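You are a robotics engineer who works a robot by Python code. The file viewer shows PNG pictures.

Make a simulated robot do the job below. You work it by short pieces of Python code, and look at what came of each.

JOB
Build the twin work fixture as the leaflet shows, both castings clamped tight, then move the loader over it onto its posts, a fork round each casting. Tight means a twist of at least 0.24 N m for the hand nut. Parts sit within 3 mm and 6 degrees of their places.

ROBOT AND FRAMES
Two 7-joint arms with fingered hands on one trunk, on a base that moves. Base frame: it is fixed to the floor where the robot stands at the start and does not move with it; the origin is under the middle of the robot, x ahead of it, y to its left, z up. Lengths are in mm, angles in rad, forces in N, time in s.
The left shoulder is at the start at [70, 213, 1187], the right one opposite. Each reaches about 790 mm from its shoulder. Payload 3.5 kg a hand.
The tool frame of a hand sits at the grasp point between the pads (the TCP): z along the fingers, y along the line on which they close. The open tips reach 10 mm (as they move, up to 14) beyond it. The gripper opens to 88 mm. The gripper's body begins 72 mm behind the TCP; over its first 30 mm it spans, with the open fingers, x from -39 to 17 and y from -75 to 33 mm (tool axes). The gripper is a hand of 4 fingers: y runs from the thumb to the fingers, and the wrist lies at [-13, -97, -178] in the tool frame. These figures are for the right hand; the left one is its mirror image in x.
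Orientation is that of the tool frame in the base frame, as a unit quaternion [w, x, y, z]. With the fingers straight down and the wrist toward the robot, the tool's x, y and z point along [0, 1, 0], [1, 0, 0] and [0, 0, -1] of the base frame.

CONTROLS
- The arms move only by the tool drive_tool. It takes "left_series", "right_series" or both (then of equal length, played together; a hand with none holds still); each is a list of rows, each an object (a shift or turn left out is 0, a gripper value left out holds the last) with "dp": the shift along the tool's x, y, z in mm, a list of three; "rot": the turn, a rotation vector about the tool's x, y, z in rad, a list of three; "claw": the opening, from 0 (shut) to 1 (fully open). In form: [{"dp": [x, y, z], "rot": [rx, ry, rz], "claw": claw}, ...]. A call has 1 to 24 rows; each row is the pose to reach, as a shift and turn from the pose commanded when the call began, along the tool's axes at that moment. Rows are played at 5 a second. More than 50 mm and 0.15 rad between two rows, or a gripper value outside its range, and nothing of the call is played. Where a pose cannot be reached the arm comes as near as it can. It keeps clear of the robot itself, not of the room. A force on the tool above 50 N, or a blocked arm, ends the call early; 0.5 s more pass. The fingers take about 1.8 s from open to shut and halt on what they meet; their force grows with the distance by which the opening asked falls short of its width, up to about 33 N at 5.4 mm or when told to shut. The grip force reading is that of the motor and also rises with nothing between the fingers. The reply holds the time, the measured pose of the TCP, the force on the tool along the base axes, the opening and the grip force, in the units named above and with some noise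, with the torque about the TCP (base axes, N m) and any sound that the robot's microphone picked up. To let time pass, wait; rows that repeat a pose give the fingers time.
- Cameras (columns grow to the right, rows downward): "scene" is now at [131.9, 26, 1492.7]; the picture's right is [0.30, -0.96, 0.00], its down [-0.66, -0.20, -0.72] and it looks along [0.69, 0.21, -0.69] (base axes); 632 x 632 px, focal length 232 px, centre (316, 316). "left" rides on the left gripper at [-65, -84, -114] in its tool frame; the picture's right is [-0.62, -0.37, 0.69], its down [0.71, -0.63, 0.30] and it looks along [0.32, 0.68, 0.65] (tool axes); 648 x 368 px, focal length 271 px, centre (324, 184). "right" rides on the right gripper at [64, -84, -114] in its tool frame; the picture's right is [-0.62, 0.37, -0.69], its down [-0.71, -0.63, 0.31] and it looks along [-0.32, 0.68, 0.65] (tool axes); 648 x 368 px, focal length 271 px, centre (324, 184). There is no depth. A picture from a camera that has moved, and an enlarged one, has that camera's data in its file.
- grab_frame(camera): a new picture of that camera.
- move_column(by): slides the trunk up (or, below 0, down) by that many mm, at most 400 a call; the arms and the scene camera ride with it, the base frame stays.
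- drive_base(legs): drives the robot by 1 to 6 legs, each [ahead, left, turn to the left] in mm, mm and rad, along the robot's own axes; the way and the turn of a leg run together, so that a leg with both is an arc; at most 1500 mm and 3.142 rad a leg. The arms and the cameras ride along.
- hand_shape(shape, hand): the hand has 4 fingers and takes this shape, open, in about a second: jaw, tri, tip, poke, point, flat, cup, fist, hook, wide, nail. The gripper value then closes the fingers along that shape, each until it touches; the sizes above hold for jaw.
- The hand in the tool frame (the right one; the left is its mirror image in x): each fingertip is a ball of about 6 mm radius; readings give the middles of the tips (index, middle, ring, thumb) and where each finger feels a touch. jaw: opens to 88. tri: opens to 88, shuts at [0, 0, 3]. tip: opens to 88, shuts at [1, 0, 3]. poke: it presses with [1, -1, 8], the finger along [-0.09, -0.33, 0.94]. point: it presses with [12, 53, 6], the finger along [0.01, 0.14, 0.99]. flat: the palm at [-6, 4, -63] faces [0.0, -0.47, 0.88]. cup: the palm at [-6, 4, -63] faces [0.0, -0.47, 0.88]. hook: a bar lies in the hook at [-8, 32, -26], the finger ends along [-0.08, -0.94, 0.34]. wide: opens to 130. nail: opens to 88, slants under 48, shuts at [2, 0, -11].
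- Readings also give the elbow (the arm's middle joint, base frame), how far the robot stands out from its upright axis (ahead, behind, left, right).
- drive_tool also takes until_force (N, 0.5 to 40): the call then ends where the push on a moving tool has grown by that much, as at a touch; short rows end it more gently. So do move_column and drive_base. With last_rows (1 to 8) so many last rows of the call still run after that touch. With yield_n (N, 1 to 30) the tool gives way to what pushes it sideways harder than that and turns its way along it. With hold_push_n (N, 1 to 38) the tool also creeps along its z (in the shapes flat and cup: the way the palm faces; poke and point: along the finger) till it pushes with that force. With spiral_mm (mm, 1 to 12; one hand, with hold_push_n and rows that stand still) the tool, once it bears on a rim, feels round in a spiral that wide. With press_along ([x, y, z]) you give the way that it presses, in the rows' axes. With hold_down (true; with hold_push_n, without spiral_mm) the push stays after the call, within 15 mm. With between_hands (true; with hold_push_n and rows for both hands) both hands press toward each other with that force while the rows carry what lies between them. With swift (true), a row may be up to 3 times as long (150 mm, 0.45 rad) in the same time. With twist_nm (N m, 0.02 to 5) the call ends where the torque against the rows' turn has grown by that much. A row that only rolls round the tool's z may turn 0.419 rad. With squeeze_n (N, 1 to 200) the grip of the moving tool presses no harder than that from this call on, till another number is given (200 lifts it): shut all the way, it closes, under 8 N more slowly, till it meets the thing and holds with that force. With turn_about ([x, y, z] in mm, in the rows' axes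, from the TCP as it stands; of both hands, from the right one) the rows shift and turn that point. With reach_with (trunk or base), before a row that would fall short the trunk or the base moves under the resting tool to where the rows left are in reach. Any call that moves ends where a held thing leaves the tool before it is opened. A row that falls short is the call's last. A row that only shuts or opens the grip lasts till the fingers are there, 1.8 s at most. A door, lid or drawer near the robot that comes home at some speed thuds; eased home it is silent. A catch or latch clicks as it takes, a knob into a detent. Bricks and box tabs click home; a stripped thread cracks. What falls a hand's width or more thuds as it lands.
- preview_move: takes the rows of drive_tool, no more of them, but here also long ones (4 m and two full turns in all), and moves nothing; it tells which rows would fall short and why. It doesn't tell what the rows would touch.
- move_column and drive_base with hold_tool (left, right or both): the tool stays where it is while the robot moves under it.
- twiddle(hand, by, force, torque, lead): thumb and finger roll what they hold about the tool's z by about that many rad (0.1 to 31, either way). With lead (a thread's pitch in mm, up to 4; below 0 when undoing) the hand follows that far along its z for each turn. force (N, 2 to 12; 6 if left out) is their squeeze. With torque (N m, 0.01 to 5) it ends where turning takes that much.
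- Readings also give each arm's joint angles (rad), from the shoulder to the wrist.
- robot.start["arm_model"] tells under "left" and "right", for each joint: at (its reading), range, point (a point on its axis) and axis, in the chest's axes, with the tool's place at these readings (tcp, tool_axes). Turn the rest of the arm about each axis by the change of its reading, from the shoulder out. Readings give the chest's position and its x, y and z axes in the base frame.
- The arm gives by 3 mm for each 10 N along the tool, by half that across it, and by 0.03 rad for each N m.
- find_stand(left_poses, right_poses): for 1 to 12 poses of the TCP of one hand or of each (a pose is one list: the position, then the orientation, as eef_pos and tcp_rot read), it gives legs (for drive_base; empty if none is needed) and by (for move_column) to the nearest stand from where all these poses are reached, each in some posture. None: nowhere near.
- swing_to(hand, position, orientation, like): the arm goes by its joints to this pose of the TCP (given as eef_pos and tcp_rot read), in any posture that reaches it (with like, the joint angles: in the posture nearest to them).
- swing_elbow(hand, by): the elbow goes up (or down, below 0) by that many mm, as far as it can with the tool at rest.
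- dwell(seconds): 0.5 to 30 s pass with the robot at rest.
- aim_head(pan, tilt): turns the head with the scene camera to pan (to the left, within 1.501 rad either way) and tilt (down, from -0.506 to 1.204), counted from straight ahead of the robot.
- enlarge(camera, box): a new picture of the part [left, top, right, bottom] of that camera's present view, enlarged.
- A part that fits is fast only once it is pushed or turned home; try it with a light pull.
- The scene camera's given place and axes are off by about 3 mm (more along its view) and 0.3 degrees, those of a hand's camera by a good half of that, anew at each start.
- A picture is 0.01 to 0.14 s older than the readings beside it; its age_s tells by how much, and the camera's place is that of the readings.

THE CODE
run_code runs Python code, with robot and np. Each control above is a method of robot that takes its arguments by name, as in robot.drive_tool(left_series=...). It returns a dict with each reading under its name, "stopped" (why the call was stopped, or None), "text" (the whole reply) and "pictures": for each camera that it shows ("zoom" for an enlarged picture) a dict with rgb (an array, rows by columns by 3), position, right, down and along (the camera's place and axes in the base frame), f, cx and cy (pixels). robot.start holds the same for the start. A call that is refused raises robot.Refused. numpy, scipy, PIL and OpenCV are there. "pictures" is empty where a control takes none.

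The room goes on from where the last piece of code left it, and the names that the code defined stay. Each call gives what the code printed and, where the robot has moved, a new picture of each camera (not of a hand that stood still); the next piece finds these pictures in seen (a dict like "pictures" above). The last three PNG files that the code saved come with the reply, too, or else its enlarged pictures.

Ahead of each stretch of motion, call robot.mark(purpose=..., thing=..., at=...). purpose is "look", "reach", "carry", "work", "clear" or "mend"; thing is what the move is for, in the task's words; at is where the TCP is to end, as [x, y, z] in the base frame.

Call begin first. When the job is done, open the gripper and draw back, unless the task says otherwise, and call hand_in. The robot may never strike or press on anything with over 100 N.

Request:
begin()

```text
The code runs in /workdir/runs/start0.
clock: 0.0
left_eef_pos: [380.1, 413.2, 1204.0]
left_tcp_rot: [0.0, 0.707, 0.707, -0.001]
left_wrist_force: [-0.9, 0.5, 0.2]
left_moment: [-0.02, 0.02, -0.01]
left_grip_width: 87.5
left_finger_force: 0.1
left_shape: jaw
left_fingertips: [[-4.8, 48.7, 1.7], [9.2, 49.8, 2.3], [23.1, 49.7, 0.3], [-0.4, -49.8, 1.9]]
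left_joint angles: [2.883, -0.108, -1.216, 1.984, -1.047, -0.499, -0.319]
left_elbow: [153.0, 205.3, 1471.3]
right_eef_pos: [468.4, 2.7, 1253.3]
right_tcp_rot: [0.0, 0.707, 0.707, -0.001]
right_wrist_force: [-1.1, 0.2, -0.1]
right_moment: [-0.04, 0.03, 0.0]
right_grip_width: 87.6
right_finger_force: 0.2
right_shape: jaw
right_fingertips: [[4.9, 48.6, 2.4], [-8.6, 50.1, 2.4], [-24.4, 50.2, 0.3], [0.1, -50.1, 1.5]]
right_joint angles: [2.812, 0.031, 1.021, 1.576, 1.038, -0.59, -0.031]
right_elbow: [181.7, -197.6, 1465.7]
trunk travel left (down, up): [-750.0, 90.0]
robot x, y, heading: [1.1, 1.8, -0.001]
stands out: [533.0, 265.0, 472.0, 278.0]
chest position: [2.2, 0.9, 1185.9]
chest axes: [[1.0, 0.0, -0.0022], [0.0, 1.0, -0.001], [0.0022, 0.001, 1.0]]
head pan, tilt: [0.3, 0.761]
at 0 s; pictures: scene, right, left
```

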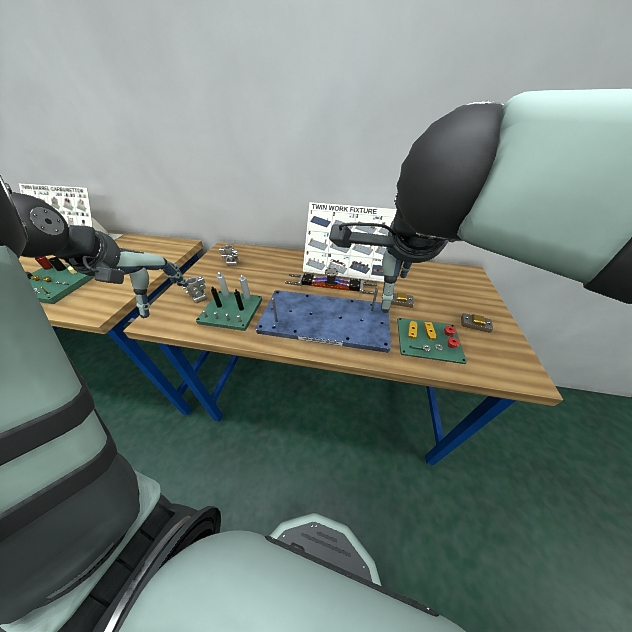

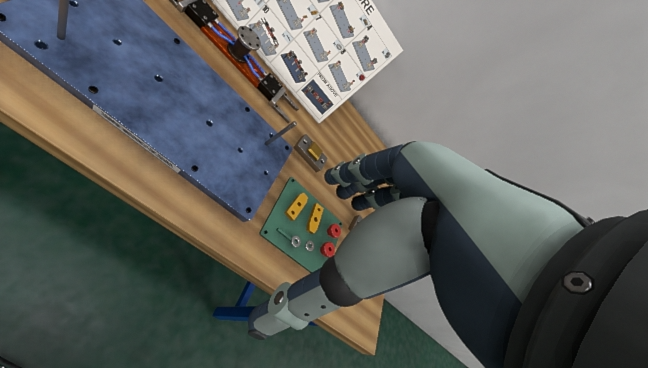

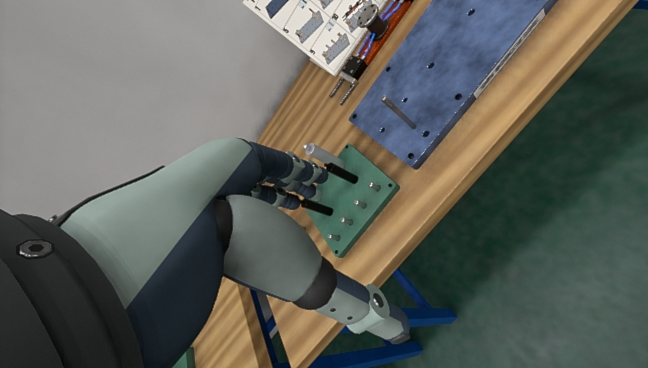

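```python
from PIL import Image
import numpy as np
print(robot.start.keys())
for k,v in robot.start['pictures'].items():
    print(k,{a:b for a,b in v.items() if a!='rgb'})
print(robot.start['arm_model'])
r=robot.enlarge(camera='scene',box=[295,195,405,305])
print(r['text'])
print({a:b for a,b in r['pictures']['zoom'].items() if a!='rgb'}, r['pictures']['zoom']['rgb'].shape)
r=robot.enlarge(camera='right',box=[200,0,410,130])
r=robot.enlarge(camera='left',box=[235,0,425,110])
```

```text
dict_keys(['stopped', 'text', 'clock', 'left_eef_pos', 'left_tcp_rot', 'left_wrist_force', 'left_moment', 'left_grip_width', 'left_finger_force', 'left_shape', 'left_fingertips', 'left_joint angles', 'left_elbow', 'right_eef_pos', 'right_tcp_rot', 'right_wrist_force', 'right_moment', 'right_grip_width', 'right_finger_force', 'right_shape', 'right_fingertips', 'right_joint angles', 'right_elbow', 'trunk travel left (down, up)', 'robot x, y, heading', 'stands out', 'chest position', 'chest axes', 'head pan, tilt', 'pictures', 'arm_model'])
scene {'position': array([ 131.9,   26. , 1492.7]), 'right': array([ 2.961e-01, -9.552e-01,  4.000e-04]), 'down': array([-0.6603, -0.205 , -0.7225]), 'along': array([ 0.6901,  0.2137, -0.6914]), 'f': 232.5, 'cx': 316.0, 'cy': 316.0, 'age_s': 0.026}
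right {'position': array([ 384.2,   67.7, 1367.4]), 'right': array([ 0.369 , -0.6191,  0.6932]), 'down': array([-0.6302, -0.7148, -0.303 ]), 'along': array([ 0.6831, -0.3251, -0.654 ]), 'f': 271.2, 'cx': 324.0, 'cy': 184.0, 'age_s': 0.037}
left {'position': array([ 296.8,  349.8, 1315.4]), 'right': array([-0.3696, -0.62  , -0.692 ]), 'down': array([-0.6305,  0.7144, -0.3033]), 'along': array([ 0.6825,  0.3243, -0.6551]), 'f': 271.2, 'cx': 324.0, 'cy': 184.0, 'age_s': 0.023}
{'left': {'at': [2.88416, -0.10908, -1.21702, 1.98514, -1.04755, -0.49847, -0.31957], 'range': [[-1.15192, 2.96706], [-0.40143, 2.56563], [-2.56563, 2.56563], [0.03491, 2.51327], [-1.46608, 1.46608], [-2.00713, 2.00713], [-3.00197, 3.00197]], 'point': [[67.4, 144.2, 0.5], [67.4, 211.6, 0.5], [89.7, 201.9, 85.7], [152.0, 206.2, 284.7], [213.7, 413.1, 226.9], [278.2, 424.0, 196.2], [311.4, 424.0, 152.4]], 'axis': [[0.0, -1.0, -0.001], [-0.9676, -0.0003, 0.2526], [-0.2511, 0.1098, -0.9617], [-0.8981, 0.3441, 0.2738], [0.3752, 0.2749, 0.8852], [0.2502, -0.9496, 0.1889], [-0.6046, -0.0008, 0.7966]], 'slides': [False, False, False, False, False, False, False], 'tcp': [375.7, 411.6, 18.7], 'tool_axes': [[0.0001, 1.0, 0.0011], [1.0, -0.0001, 0.0035], [0.0035, 0.0011, -1.0]]}, 'right': {'at': [2.81138, 0.03142, 1.02189, 1.57673, 1.03917, -0.59027, -0.03159], 'range': [[-1.15192, 2.96706], [-0.40143, 2.56563], [-2.56563, 2.56563], [0.03491, 2.51327], [-1.46608, 1.46608], [-2.00713, 2.00713], [-3.00197, 3.00197]], 'point': [[67.4, -146.6, 0.2], [67.4, -214.1, 0.1], [96.0, -217.0, 83.8], [177.0, -199.0, 275.2], [297.4, -10.8, 269.8], [365.7, -12.0, 246.3], [399.0, -11.9, 202.4]], 'axis': [[0.0, -1.0, -0.001], [0.9467, 0.0003, -0.3222], [0.3221, -0.0323, 0.9462], [-0.8023, 0.5212, 0.2909], [-0.3251, 0.0272, -0.9453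], [-0.0248, -0.9995, -0.0202], [0.6045, 0.0011, -0.7966]], 'slides': [False, False, False, False, False, False, False], 'tcp': [463.2, 0.8, 68.8], 'tool_axes': [[-0.0003, 1.0, 0.0012], [1.0, 0.0003, 0.0034], [0.0034, 0.0012, -1.0]]}}
5.75 times; it has an f, cx and cy of its own
{'position': array([ 131.9,   26. , 1492.7]), 'right': array([ 2.961e-01, -9.552e-01,  4.000e-04]), 'down': array([-0.6603, -0.205 , -0.7225]), 'along': array([ 0.6901,  0.2137, -0.6914]), 'f': 1335.9, 'cx': 120.7, 'cy': 695.2, 'age_s': 0.026} (632, 632, 3)
at 0 s; pictures: 002_zoom.png, 003_zoom.png, 004_zoom.png
```

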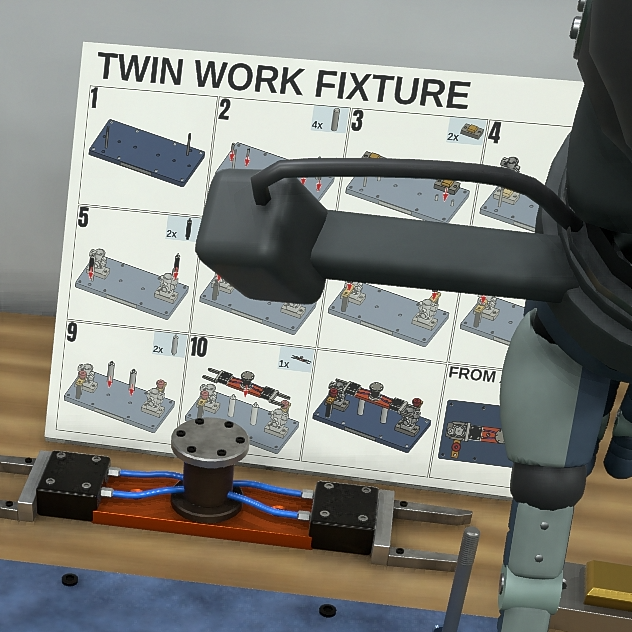

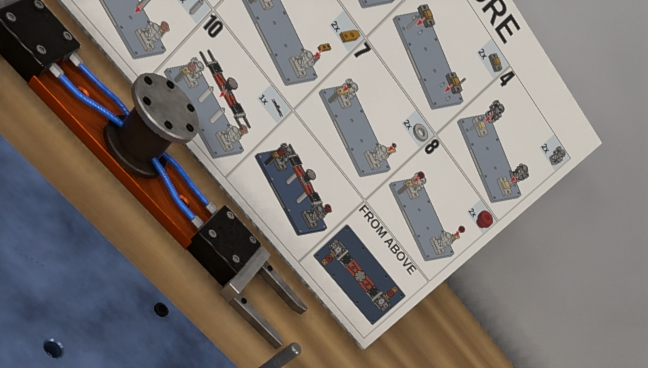

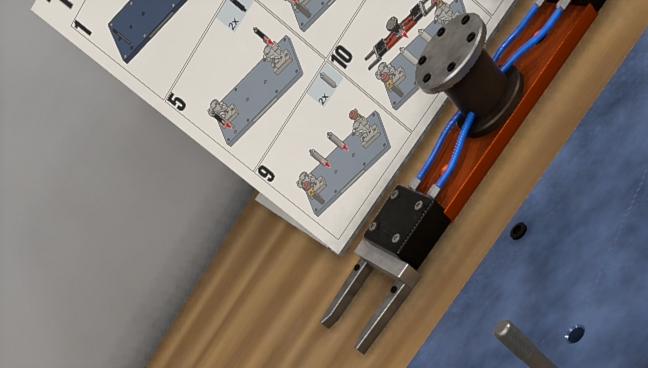

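```python
import cv2, pickle
def zoom(cam,box,name=None):
    r=robot.enlarge(camera=cam,box=[int(b) for b in box])
    p=r['pictures']['zoom']
    if name: Image.fromarray(p['rgb']).save(name+'.png')
    return p
Z={}
Z['s_trayL']=zoom('scene',[170,235,275,340],'a1')
Z['s_plate']=zoom('scene',[250,245,400,395],'a2')
Z['s_trayR']=zoom('scene',[390,270,500,380],'a3')
```

```text
at 0 s; pictures: a1.png, a2.png, a3.png
```

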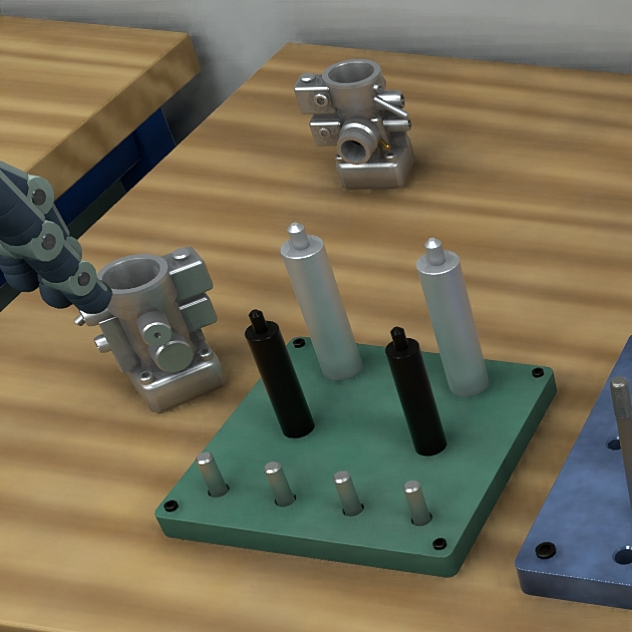

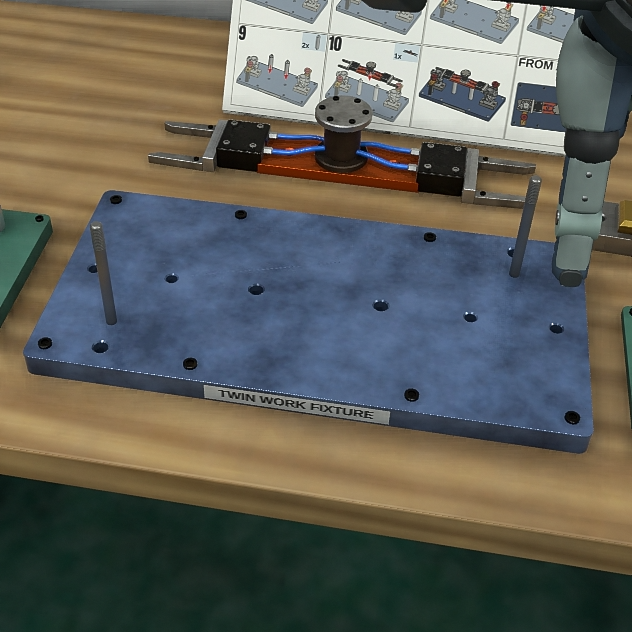

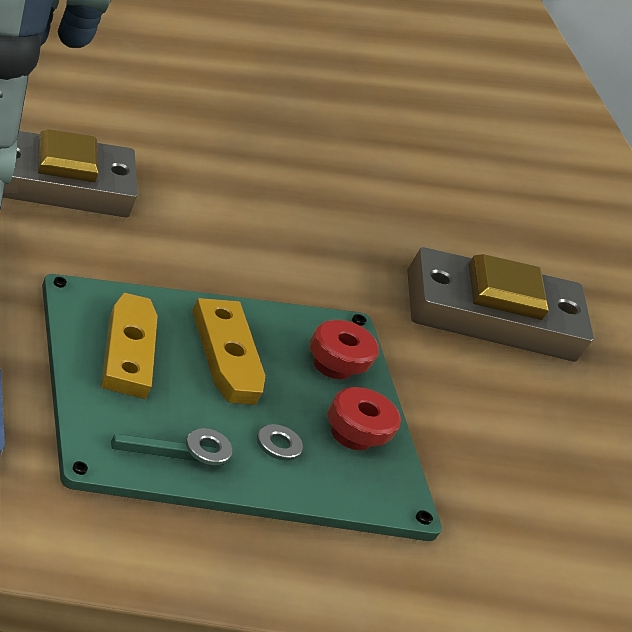

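```python
Z['r1']=zoom('right',[270,60,378,122],'b1')
Z['r2']=zoom('right',[290,10,398,72],'b2')
Z['r3']=zoom('right',[235,0,343,62],'b3')
for n in ['b1','b2','b3']:
    im=Image.open(n+'.png'); im=im.resize((im.width*2,im.height*2),Image.LANCZOS); im.rotate(50,expand=True,resample=Image.BICUBIC).save(n+'.png')
```

```text
at 0 s; pictures: b1.png, b2.png, b3.png
```

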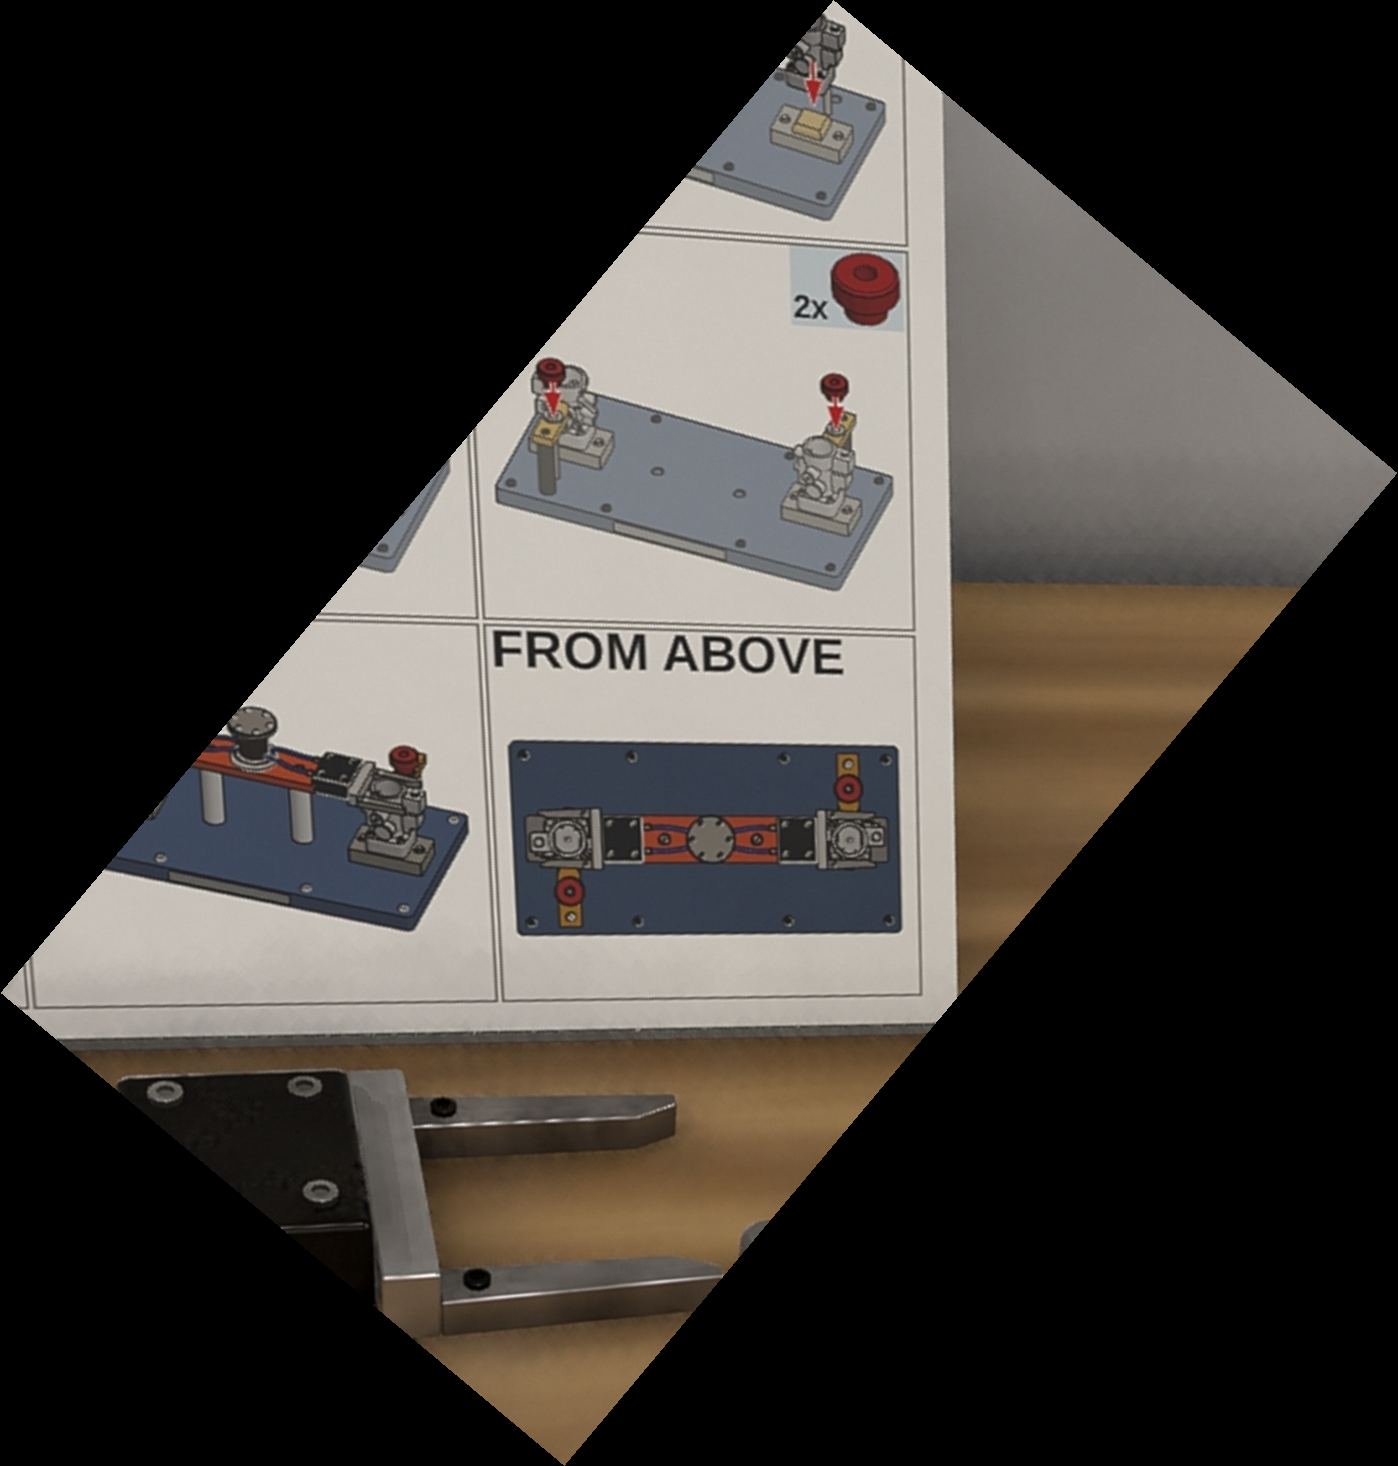

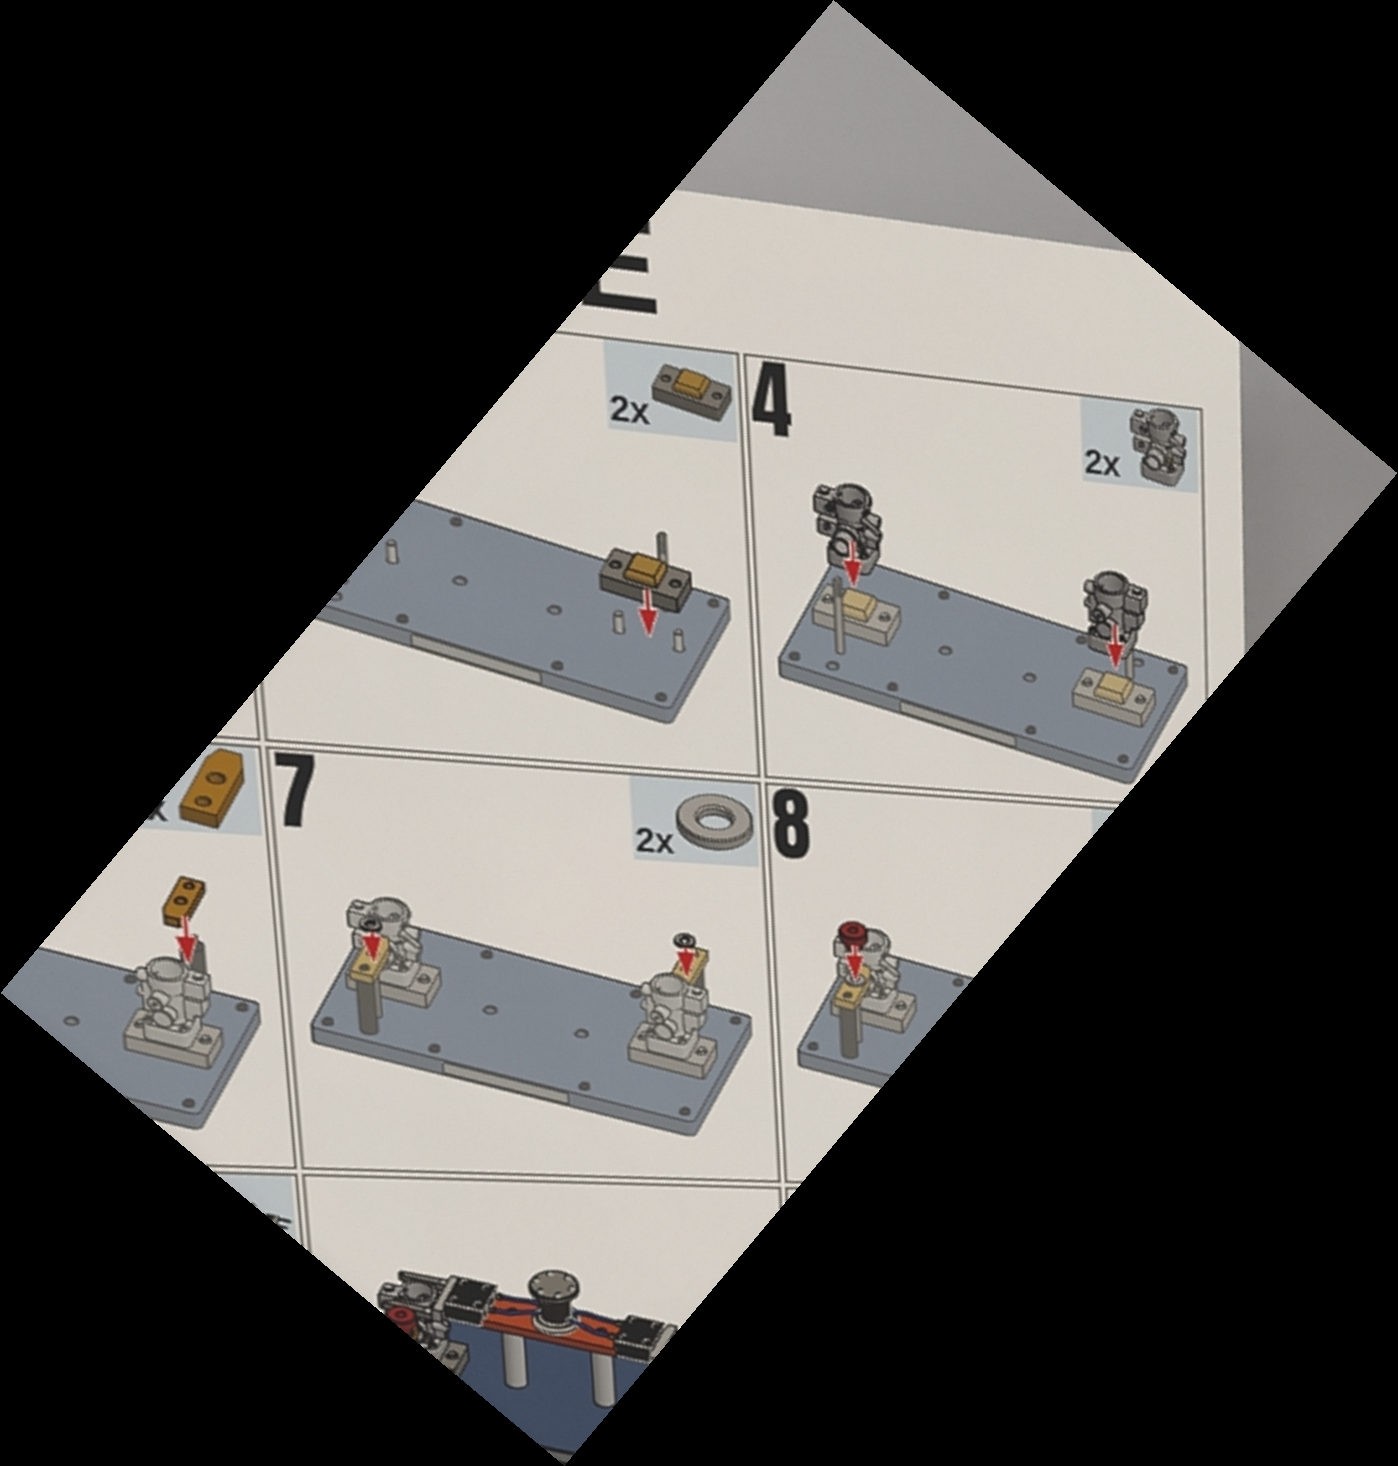

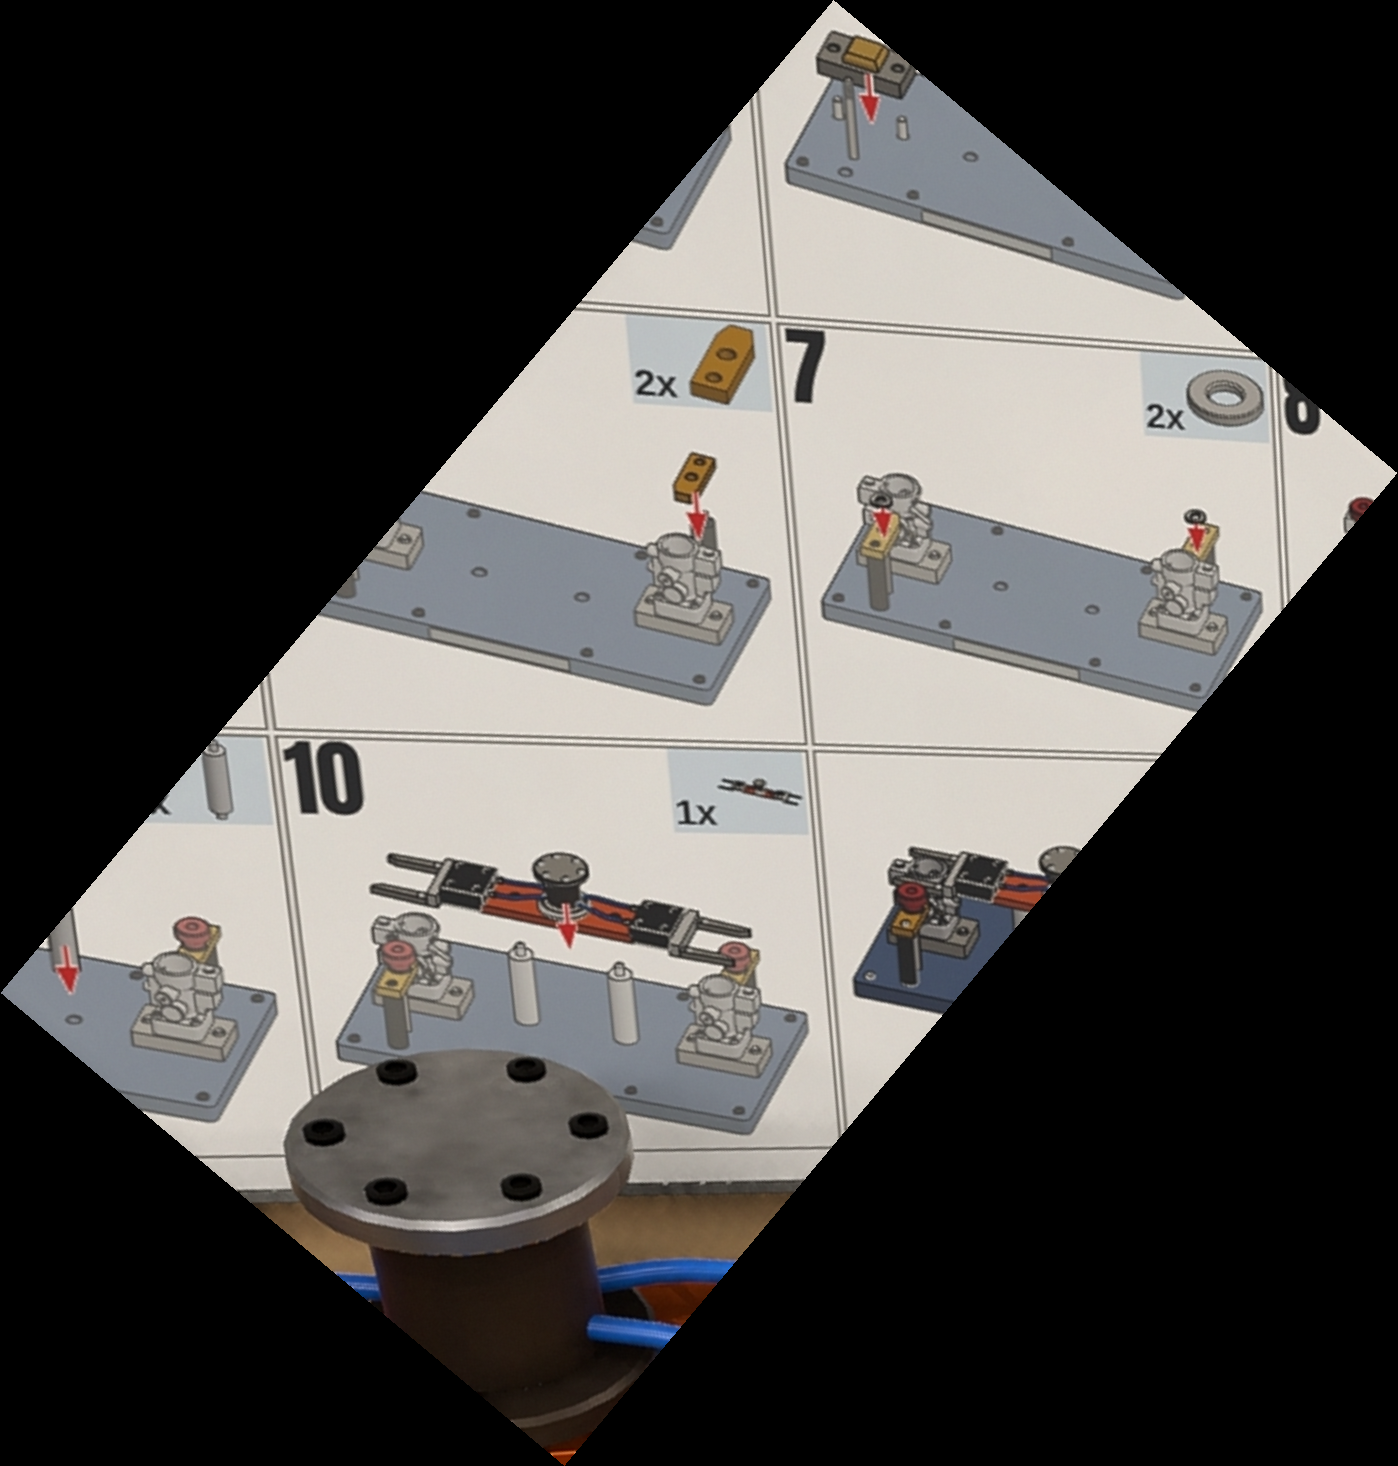

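```python
from scipy.spatial.transform import Rotation as Rot
def ray(p,u,v):
    d=np.array(p['along'])+np.array(p['right'])*(u-p['cx'])/p['f']+np.array(p['down'])*(v-p['cy'])/p['f']
    return np.array(p['position'],float), d/np.linalg.norm(d)
def proj(p,X):
    d=np.array(X,float)-p['position']; z=d@p['along']
    return np.array([p['cx']+p['f']*(d@p['right'])/z, p['cy']+p['f']*(d@p['down'])/z])
def onz(p,u,v,z):
    o,d=ray(p,u,v); return o+d*(z-o[2])/d[2]
def tri(*obs):
    A=np.zeros((3,3));b=np.zeros(3)
    rs=[ray(*o) for o in obs]
    for o,d in rs:
        M=np.eye(3)-np.outer(d,d);A+=M;b+=M@o
    X=np.linalg.solve(A,b)
    return X,[round(float(np.linalg.norm(np.cross(X-o,d))),2) for o,d in rs]
np.set_printoptions(precision=2,suppress=True,linewidth=150)
S0=robot.start['pictures']
# stud tips
print(tri((Z['s_plate'],97,228),(S0['left'],385,99)))
print(tri((Z['s_plate'],535,179),(S0['right'],294,124)))
print(tri((Z['s_plate'],256,289),(S0['right'],118,42),(S0['left'],471,12)))
print(tri((Z['s_plate'],380,305),(S0['right'],159,77)))
print(tri((Z['s_plate'],100,346),(S0['left'],411,134)))
Z['l1']=zoom('left',[290,110,430,265],'a1')
Z['r4']=zoom('right',[250,120,380,280],'a2')
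Z['r5']=zoom('right',[10,0,310,230],'a3')
```

```text
(array([ 647.29,  332.9 , 1005.63]), [3.7, 3.7])
(array([ 779.64,   17.51, 1032.2 ]), [0.56, 0.56])
(array([ 587.84,  200.34, 1052.99]), [20.91, 26.92, 10.19])
(array([ 500.33,  105.72, 1169.85]), [34.69, 34.69])
(array([649.85, 346.52, 879.95]), [5.88, 5.88])
at 0 s; pictures: a1.png, a2.png, a3.png
```

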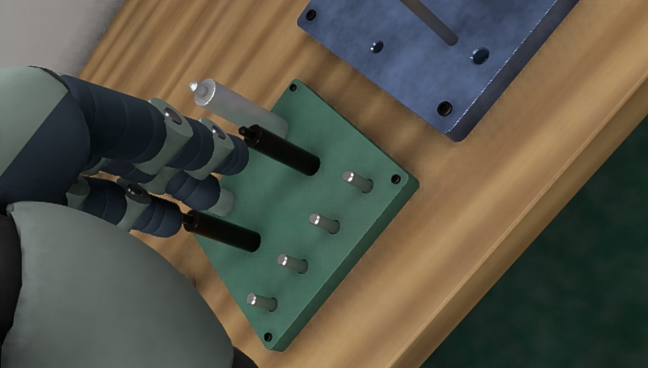

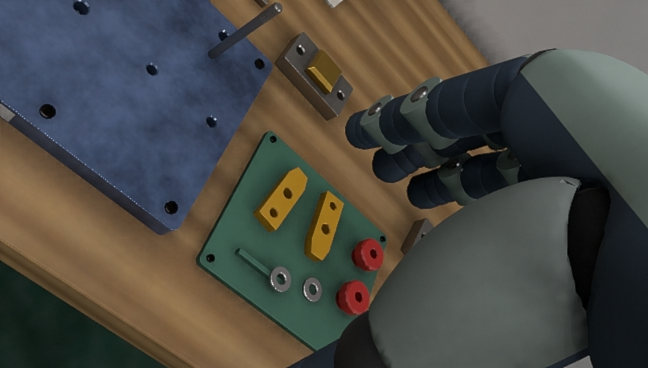

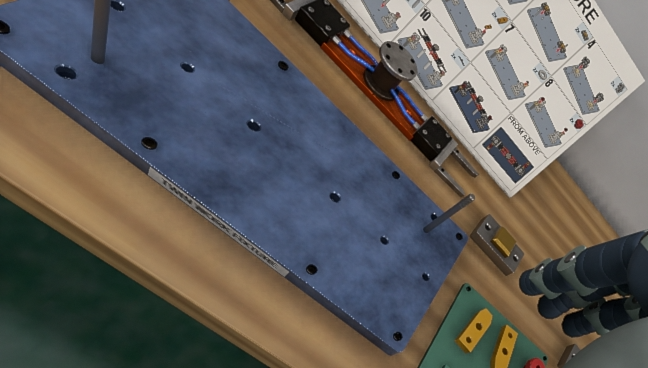

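```python
P=Z['s_plate'];Q=Z['r5'];L=Z['l1']
for n,a,b in [('fml',(190,364),(149,143)),('fmr',(411,395),(311,269)),('fr',(572,417),(397,336)),('bml',(240,215),(283,65)),('bmr',(429,237),(395,175)),
 ('heelL',(100,346),(65,72)),('dLi',(171,278),(187,67)),('pL',(256,289),(254,124)),('pR',(380,305),(335,196)),('dRi',(470,316),(384,239)),('dRo',(556,327),(426,276)),('studR',(535,179),(471,198))]:
    print(n,tri((P,*a),(Q,*b)))
print(tri((P,100,346),(L,480,56),(Q,65,72)))
print(tri((P,44,343),(L,445,108)))
print(tri((P,116,200),(L,311,15)))
T=Z['s_trayL']
for n,a,b in [('d1',(204,457),(252,298)),('d2',(273,466),(283,259)),('d3',(343,476),(314,218)),('d4',(414,486),(347,177)),('scr',(439,543),(396,179)),('scr',(171,505),(268,337)),('scr',(538,372),(293,87)),('gp',(433,241),(192,85)),('bp',(398,330),(242,131))]:
    print(n,tri((T,*a),(L,*b)))
T=Z['s_trayR'];R4=Z['r4']
for n,a,b in [('scr',(80,467),(210,258)),('scr',(60,282),(273,139)),('w1',(209,445),(281,279)),('w2',(280,440),(313,289)),('n1',(348,339),(373,253)),('n2',(368,408),(358,297)),('s1h',(133,332),(287,192)),('s1h2',(130,367),(274,212)),('s2',(234,349),(325,229)),('s2b',(224,314),(333,205)),('nest',(120,169),(341,95))]:
    print(n,tri((T,*a),(R4,*b)))
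```

```text
fml (array([622.73, 251.53, 906.72]), [1.09, 1.09])
fmr (array([640.83,  74.32, 910.27]), [0.66, 0.66])
fr (array([654.09, -46.81, 911.72]), [0.01, 0.01])
bml (array([821.6 , 276.91, 901.75]), [1.05, 1.05])
bmr (array([821.46,  95.99, 920.46]), [0.58, 0.58])
heelL (array([617.96, 328.17, 907.93]), [1.7, 1.7])
dLi (array([714.02, 304.3 , 906.33]), [1.39, 1.39])
pL (array([726.5 , 229.81, 903.27]), [0.7, 0.7])
pR (array([734.15, 120.13, 908.45]), [0.88, 0.88])
dRi (array([741.32,  44.82, 910.67]), [0.28, 0.28])
dRo (array([747.86, -25.83, 912.55]), [0.49, 0.49])
studR (array([ 783.44,   17.23, 1029.78]), [0.24, 0.24])
(array([619.1 , 330.19, 902.89]), [3.36, 3.63, 1.34])
(array([602.99, 373.74, 909.78]), [2.99, 2.99])
(array([801.44, 398.02, 903.8 ]), [3.05, 3.05])
d1 (array([590.1 , 583.4 , 936.38]), [3.27, 3.27])
d2 (array([597.79, 543.02, 932.99]), [3.61, 3.61])
d3 (array([606.88, 503.03, 928.33]), [3.25, 3.25])
d4 (array([615.44, 462.37, 923.48]), [3.58, 3.58])
scr (array([592.71, 437.12, 906.05]), [3.34, 3.34])
scr (array([569.82, 601.82, 910.85]), [3.28, 3.28])
scr (array([756.18, 457.36, 901.64]), [3.28, 3.28])
gp (array([ 737.43,  497.97, 1008.8 ]), [3.25, 3.25])
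bp (array([674.92, 490.77, 987.5 ]), [3.82, 3.82])
scr (array([ 653.46, -106.74,  897.58]), [0.01, 0.01])
scr (array([801.61, -89.5 , 897.9 ]), [0.15, 0.15])
w1 (array([ 683.09, -173.1 ,  906.59]), [0.42, 0.42])
w2 (array([ 706.3 , -214.21,  898.43]), [0.26, 0.26])
n1 (array([ 781.32, -250.09,  916.28]), [0.2, 0.2])
n2 (array([ 724.19, -253.67,  919.33]), [0.4, 0.4])
s1h (array([ 761.46, -131.85,  905.28]), [0.22, 0.22])
s1h2 (array([ 731.98, -130.92,  905.38]), [0.46, 0.46])
s2 (array([ 762.5 , -188.85,  907.61]), [0.01, 0.01])
s2b (array([ 797.4 , -186.26,  902.39]), [0.08, 0.08])
nest (array([ 915.41, -121.61,  908.91]), [0.31, 0.31])
at 0 s; pictures: none, as the robot has not moved
```

```python
S=S0['scene']
zt=888
for n,uv,z in [('edgeL',(125,331),zt),('edgeR',(563,399),zt),('backL',(220,242),zt),('backR',(484,266),zt),('basefront',(315,514),250),('basefront',(315,514),350),('basefront',(315,514),150),('legR',(430,462),0),('legL',(219,420),0),('leafL',(303,271),zt)]:
    print(n,onz(S,*uv,z))
T=Z['s_trayL']
print('castA base',onz(T,155,411,zt),onz(T,226,383,zt))
print('castB base',onz(T,345,188,zt),onz(T,403,187,zt))
T=Z['s_trayR']
print('nest2',onz(T,440,276,zt+20),onz(T,568,306,zt+20),'nest1',onz(T,120,169,zt+20),onz(T,12,152,zt+20))
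print('loader flange',tri((Z['s_plate'],343,110),(Z['r5'],398,60)))
print('leaflet top R',onz(S0['right'],403,50,1150))
p=Z['s_plate']
def side(p,u,v,x): 
    o,d=ray(p,u,v); return o+d*(x-o[0])/d[0]
print(robot.start['text'])
Z['c1']=zoom('scene',[175,265,225,315],'a1')
Z['c2']=zoom('scene',[205,232,255,282],'a2')
Z['c3']=zoom('scene',[300,205,360,265],'a3')
```

```text
edgeL [462.98 832.86 888.  ]
edgeR [ 621.92 -531.13  888.  ]
backL [1151.07  908.08  888.  ]
backR [1312.62 -462.09  888.  ]
basefront [252.21  67.11 250.  ]
basefront [242.53  63.8  350.  ]
basefront [261.89  70.42 150.  ]
legR [ 680.33 -473.85    0.  ]
legL [530.84 791.68   0.  ]
leafL [1010.41  362.33  888.  ]
castA base [663.29 692.65 888.  ] [702.13 665.72 888.  ]
castB base [941.05 726.4  888.  ] [956.22 682.63 888.  ]
nest2 [ 866.34 -314.97  908.  ] [ 860.78 -386.    908.  ] nest1 [ 916.18 -121.62  908.  ] [913.17 -49.74 908.  ]
loader flange (array([894.43, 197.86, 989.63]), [1.24, 1.24])
leaflet top R [1176.53  -41.78 1150.  ]
clock: 0.0
left_eef_pos: [380.1, 413.2, 1204.0]
left_tcp_rot: [0.0, 0.707, 0.707, -0.001]
left_wrist_force: [-0.9, 0.5, 0.2]
left_moment: [-0.02, 0.02, -0.01]
left_grip_width: 87.5
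left_finger_force: 0.1
left_shape: jaw
left_fingertips: [[-4.8, 48.7, 1.7], [9.2, 49.8, 2.3], [23.1, 49.7, 0.3], [-0.4, -49.8, 1.9]]
left_joint angles: [2.883, -0.108, -1.216, 1.984, -1.047, -0.499, -0.319]
left_elbow: [153.0, 205.3, 1471.3]
right_eef_pos: [468.4, 2.7, 1253.3]
right_tcp_rot: [0.0, 0.707, 0.707, -0.001]
right_wrist_force: [-1.1, 0.2, -0.1]
right_moment: [-0.04, 0.03, 0.0]
right_grip_width: 87.6
right_finger_force: 0.2
right_shape: jaw
right_fingertips: [[4.9, 48.6, 2.4], [-8.6, 50.1, 2.4], [-24.4, 50.2, 0.3], [0.1, -50.1, 1.5]]
right_joint angles: [2.812, 0.031, 1.021, 1.576, 1.038, -0.59, -0.031]
right_elbow: [181.7, -197.6, 1465.7]
trunk travel left (down, up): [-750.0, 90.0]
robot x, y, heading: [1.1, 1.8, -0.001]
stands out: [533.0, 265.0, 472.0, 278.0]
chest position: [2.2, 0.9, 1185.9]
chest axes: [[1.0, 0.0, -0.0022], [0.0, 1.0, -0.001], [0.0022, 0.001, 1.0]]
head pan, tilt: [0.3, 0.761]
at 0 s; pictures: a1.png, a2.png, a3.png
```

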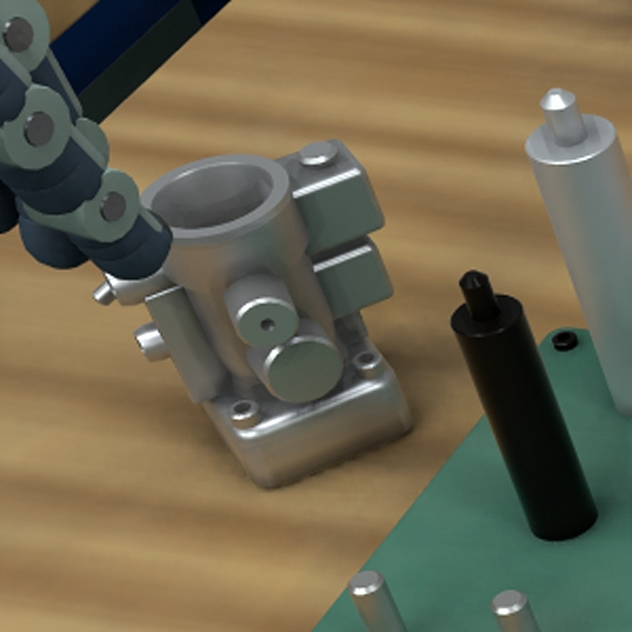

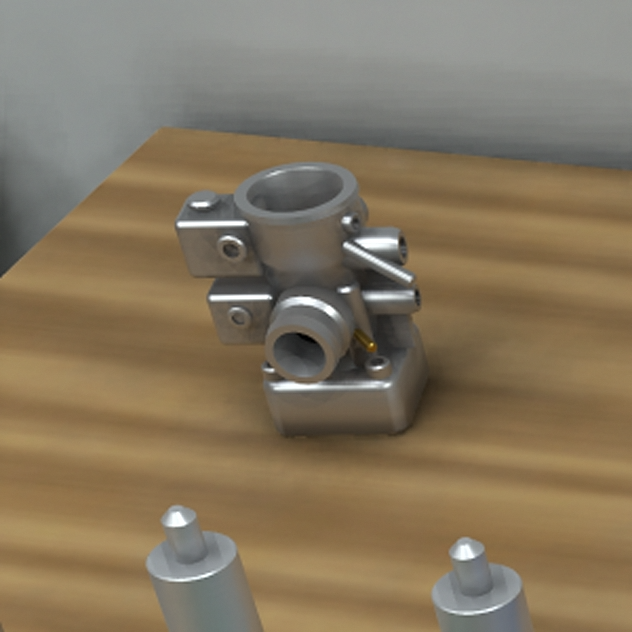

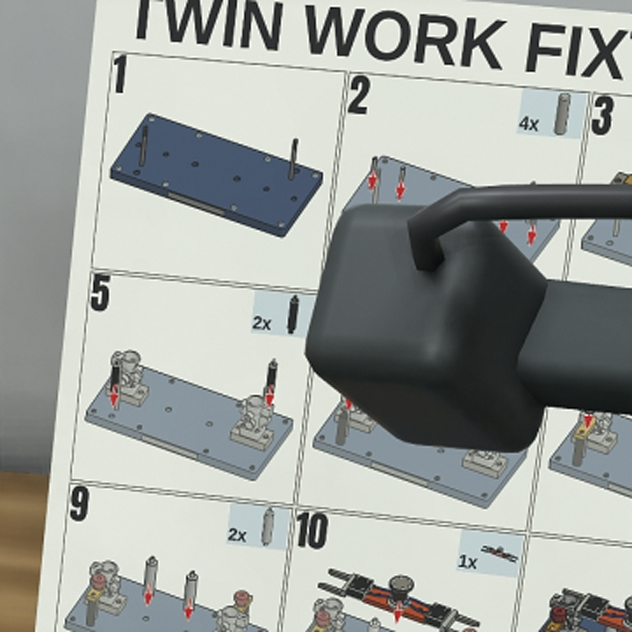

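```python
from scipy.optimize import least_squares
AM=robot.start['arm_model']
def fk(hand,q,pts=False):
    m=AM[hand]; Rm=np.eye(3); t=np.zeros(3); PP=[]
    for i in range(7):
        a=np.array(m['axis'][i]);a=a/np.linalg.norm(a);p=np.array(m['point'][i])
        PP.append(Rm@p+t)
        Ri=Rot.from_rotvec(a*(q[i]-m['at'][i])).as_matrix()
        t=Rm@(p-Ri@p)+t; Rm=Rm@Ri
    pos=Rm@np.array(m['tcp'])+t; Rt=Rm@np.array(m['tool_axes']).T
    return (pos,Rt,PP) if pts else (pos,Rt)
def Rdown(yaw=0,pitch=0,roll=0):
    R0=np.array([[0,1,0],[1,0,0],[0,0,-1.]]).T
    # yaw about base z (deg); pitch>0 : fingers lean forward (wrist back); roll about the forward axis
    return Rot.from_euler('z',yaw,degrees=True).as_matrix()@Rot.from_euler('y',-pitch,degrees=True).as_matrix()@Rot.from_euler('x',roll,degrees=True).as_matrix()@R0
def quat(Rm):
    q=Rot.from_matrix(Rm).as_quat(); return [float(q[3]),float(q[0]),float(q[1]),float(q[2])]
def Rq(q): return Rot.from_quat([q[1],q[2],q[3],q[0]]).as_matrix()
def ik(hand,pos,Rt,chest,hd,q0):
    Rc=Rot.from_euler('z',hd,degrees=True).as_matrix()
    p=Rc.T@(np.array(pos,float)-chest);Rl=Rc.T@Rt
    rg=np.array(AM[hand]['range']); lo=rg[:,0]+.03;hi=rg[:,1]-.03
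    def f(q):
        a,b=fk(hand,q)
        return np.r_[a-p,300*Rot.from_matrix(b@Rl.T).as_rotvec(),0.3*(q-q0)]
    s=least_squares(f,np.clip(q0,lo+1e-3,hi-1e-3),bounds=(lo,hi),max_nfev=60)
    e=f(s.x)[:6]
    return s.x,np.linalg.norm(e),Rc@fk(hand,s.x,True)[2][3]+chest
qL=np.array(AM['left']['at']);qR=np.array(AM['right']['at'])
tasks=[('left','d1',[592,583,925]),('left','d4',[612,462,925]),('left','dLo',[708,376,935]),('left','dRo',[748,-26,935]),('left','castB',[965,715,950]),('left','castA',[700,700,950]),('left','stR',[745,10,990]),('left','heelR',[835,20,1000]),('left','heelL',[620,330,1000]),('left','load',[895,195,980]),
 ('right','nest2',[863,-350,900]),('right','nest1',[915,-85,900]),('right','stL',[711,340,930]),('right','nutL',[650,335,1030]),('right','nut',[724,-253,910]),('right','w',[683,-173,900]),('right','load',[895,195,980])]
for ch in ([230,180,1186],[230,180,1276],[280,190,1186]):
    print('chest',ch)
    for h,n,p in tasks:
        out=[]
        for yaw in (-40,6,50):
            q,e,el=ik(h,p,Rdown(yaw),np.array(ch,float),6,qL if h=='left' else qR)
            out.append('%5.1f'%e)
        q,e,el=ik(h,p,Rdown(6),np.array(ch,float),6,qL if h=='left' else qR)
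        print(h,n,out,q,el.round())
```

```text
chest [230, 180, 1186]
left d1 ['  0.0', '  0.0', '  0.0'] [ 2.24  0.11 -0.83  2.25 -0.94  0.42 -0.64] [ 508.  476. 1352.]
left d4 ['  0.0', '  0.0', '  0.0'] [ 2.32 -0.28 -0.49  2.41 -0.66  0.61 -0.2 ] [ 508.  354. 1364.]
left dLo ['  0.0', '  0.0', '  0.0'] [ 2.41 -0.37 -0.07  2.1  -0.15  0.33  0.3 ] [ 489.  314. 1374.]
left dRo [' 10.9', ' 54.0', '155.6'] [ 0.87 -0.37  2.06  1.23  0.15  1.56 -1.86] [ 499.  290. 1025.]
left castB ['122.5', ' 73.2', ' 68.4'] [ 1.56  0.41  0.31  0.2   0.   -0.66 -0.51] [ 535.  536. 1155.]
left castA ['  0.0', '  0.0', '  0.0'] [ 2.15  0.3  -0.8   1.53 -0.82  0.03 -0.28] [ 503.  530. 1321.]
left stR ['  0.0', ' 48.3', '131.1'] [ 1.65 -0.37  1.66  1.06  1.43  0.59 -0.23] [ 551.  292. 1211.]
left heelR [' 22.5', ' 57.6', '143.9'] [ 1.17 -0.37  2.33  0.92  0.71  1.36 -1.54] [ 541.  298. 1101.]
left heelL ['  0.0', '  0.0', '  0.0'] [ 2.85 -0.37  0.26  2.44  0.    0.29  0.45] [ 391.  295. 1439.]
left load ['  0.0', '  0.5', ' 23.2'] [ 1.8  -0.37  0.79  0.55  0.9  -0.26 -0.4 ] [ 552.  300. 1227.]
right nest2 ['  0.0', '  0.0', ' 45.4'] [ 1.7   0.93  0.51  0.64  0.1  -0.63 -1.08] [ 531. -234. 1185.]
right nest1 ['  0.0', '  0.0', '  0.0'] [ 1.91  0.56  0.48  1.18  0.31 -0.11 -0.7 ] [ 584. -145. 1247.]
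right stL [' 61.6', '  0.0', '  0.0'] [ 2.02 -0.37  0.94  1.44  1.    0.11  0.27] [ 551.  128. 1288.]
right nutL [' 55.1', '  0.0', '  0.0'] [ 2.45 -0.35  1.06  1.72  0.96 -0.13  0.49] [ 487.  118. 1384.]
right nut ['  0.0', '  0.0', '  0.0'] [ 2.33  1.62  0.69  1.76  0.82  0.14 -1.49] [ 368. -318. 1172.]
right w ['  0.0', '  0.0', '  0.0'] [ 2.3   1.68  0.69  2.1   0.86  0.38 -1.29] [ 355. -319. 1160.]
right load [' 20.6', '  0.0', '  0.0'] [ 2.01 -0.05  0.65  1.11  0.66 -0.16 -0.23] [ 590.   34. 1290.]
chest [230, 180, 1276]
left d1 ['  0.0', '  0.0', '  0.0'] [ 1.94  0.21 -0.68  2.09 -0.93  0.62 -0.64] [ 538.  505. 1360.]
left d4 ['  0.0', '  0.0', '  0.0'] [ 1.99 -0.23 -0.42  2.25 -0.56  0.83 -0.11] [ 555.  371. 1371.]
left dLo ['  0.0', '  0.0', '  0.0'] [ 2.1  -0.37 -0.08  1.97 -0.05  0.5   0.35] [ 536.  319. 1393.]
left dRo [' 11.5', ' 46.1', '107.7'] [ 0.85 -0.37  1.94  1.03  0.25  1.36 -1.64] [ 494.  288. 1110.]
left castB ['134.6', ' 87.0', ' 82.4'] [ 1.41  0.41  0.4   0.2   0.   -0.53 -0.57] [ 529.  532. 1206.]
left castA ['  0.0', '  0.0', '  0.0'] [ 1.91  0.37 -0.69  1.42 -0.78  0.18 -0.27] [ 522.  547. 1345.]
left stR ['  0.0', ' 21.5', '130.8'] [ 0.86 -0.37  2.07  1.15  0.19  1.53 -1.83] [ 497.  290. 1113.]
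left heelR [' 23.2', ' 45.9', '105.1'] [ 1.07 -0.37  2.16  0.84  0.47  1.25 -1.64] [ 528.  294. 1162.]
left heelL ['  0.0', '  0.0', '  0.0'] [ 2.44 -0.37  0.29  2.37  0.24  0.57  0.56] [ 482.  304. 1467.]
left load ['  0.0', '  4.6', ' 29.5'] [ 1.56 -0.37  0.89  0.42  0.85 -0.06 -0.54] [ 553.  298. 1255.]
right nest2 ['  0.0', '  7.7', ' 63.4'] [ 1.2   0.78  0.85  0.2   0.   -0.72 -1.09] [ 541. -197. 1178.]
right nest1 ['  0.0', '  0.0', '  2.8'] [ 1.64  0.51  0.5   0.99  0.17 -0.07 -0.69] [ 598. -128. 1270.]
right stL [' 62.5', '  0.0', '  0.0'] [ 1.7  -0.37  0.93  1.28  1.02  0.33  0.14] [ 571.  130. 1294.]
right nutL [' 61.8', '  0.0', '  0.0'] [ 2.08 -0.37  1.08  1.66  1.14  0.16  0.46] [ 543.  129. 1395.]
right nut ['  0.0', '  0.0', '  0.0'] [ 2.25  1.26  0.05  1.66  0.09  0.08 -1.26] [ 437. -296. 1311.]
right w ['  0.0', '  0.0', '  0.0'] [ 2.25  1.21 -0.02  1.97  0.02  0.38 -1.2 ] [ 447. -290. 1319.]
right load [' 24.2', '  0.0', '  0.0'] [ 1.81 -0.08  0.6   1.02  0.58 -0.05 -0.23] [ 604.   43. 1322.]
chest [280, 190, 1186]
left d1 ['  0.0', '  0.0', '  5.5'] [ 2.3   0.24 -0.89  2.42 -1.    0.44 -0.93] [ 535.  523. 1362.]
left d4 ['  0.0', ' 27.0', ' 10.9'] [ 2.2  -0.37 -0.67  2.48 -0.93  0.65 -0.31] [ 574.  343. 1333.]
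left dLo ['  0.0', '  0.0', '  0.0'] [ 2.5  -0.37  0.04  2.29 -0.07  0.46  0.34] [ 523.  319. 1389.]
left dRo ['  5.2', ' 75.9', '158.8'] [ 1.36 -0.37  1.76  1.15  1.4   0.91 -0.28] [ 598.  302. 1137.]
left castB [' 82.5', ' 30.8', ' 24.7'] [ 1.56  0.44  0.32  0.2   0.   -0.74 -0.54] [ 581.  553. 1156.]
left castA ['  0.0', '  0.0', '  0.0'] [ 2.23  0.3  -0.87  1.75 -0.87  0.1  -0.44] [ 541.  539. 1341.]
left stR ['  0.0', ' 53.0', '132.2'] [ 1.78 -0.37  1.54  1.27  1.44  0.42  0.04] [ 596.  301. 1241.]
left heelR ['  3.3', ' 55.4', '138.3'] [ 1.6  -0.37  1.76  0.91  1.35  0.68 -0.46] [ 602.  302. 1201.]
left heelL [' 12.9', ' 27.6', '  0.0'] [2.14 0.36 1.3  2.48 1.44 0.23 0.54] [ 561.  509. 1335.]
left load ['  0.0', '  0.0', ' 48.4'] [ 2.11 -0.37  0.55  1.14  0.6  -0.26  0.13] [ 580.  312. 1303.]
right nest2 ['  0.0', '  0.0', ' 20.1'] [ 1.99  1.1   0.34  0.98  0.16 -0.48 -1.2 ] [ 536. -259. 1219.]
right nest1 ['  0.0', '  0.0', '  0.0'] [ 2.04  0.69  0.42  1.48  0.31  0.04 -0.72] [ 608. -170. 1270.]
right stL [' 58.2', '  0.0', '  0.0'] [ 2.08 -0.37  1.02  1.65  1.08  0.17  0.45] [ 594.  138. 1302.]
right nutL [' 50.9', '  0.0', '  0.0'] [ 2.53 -0.35  1.17  1.89  1.   -0.13  0.65] [ 518.  127. 1400.]
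right nut ['  0.0', '  0.0', '  0.0'] [ 2.27  1.85  0.91  1.88  0.99  0.19 -1.6 ] [ 365. -308. 1133.]
right w ['  0.0', '  0.0', '  0.0'] [ 2.34  1.96  0.82  2.23  1.07  0.41 -1.39] [ 346. -301. 1107.]
right load ['  0.0', '  0.0', '  0.0'] [ 2.12  0.04  0.7   1.44  0.69 -0.01 -0.13] [ 630.   18. 1323.]
at 0 s; pictures: none, as the robot has not moved
```

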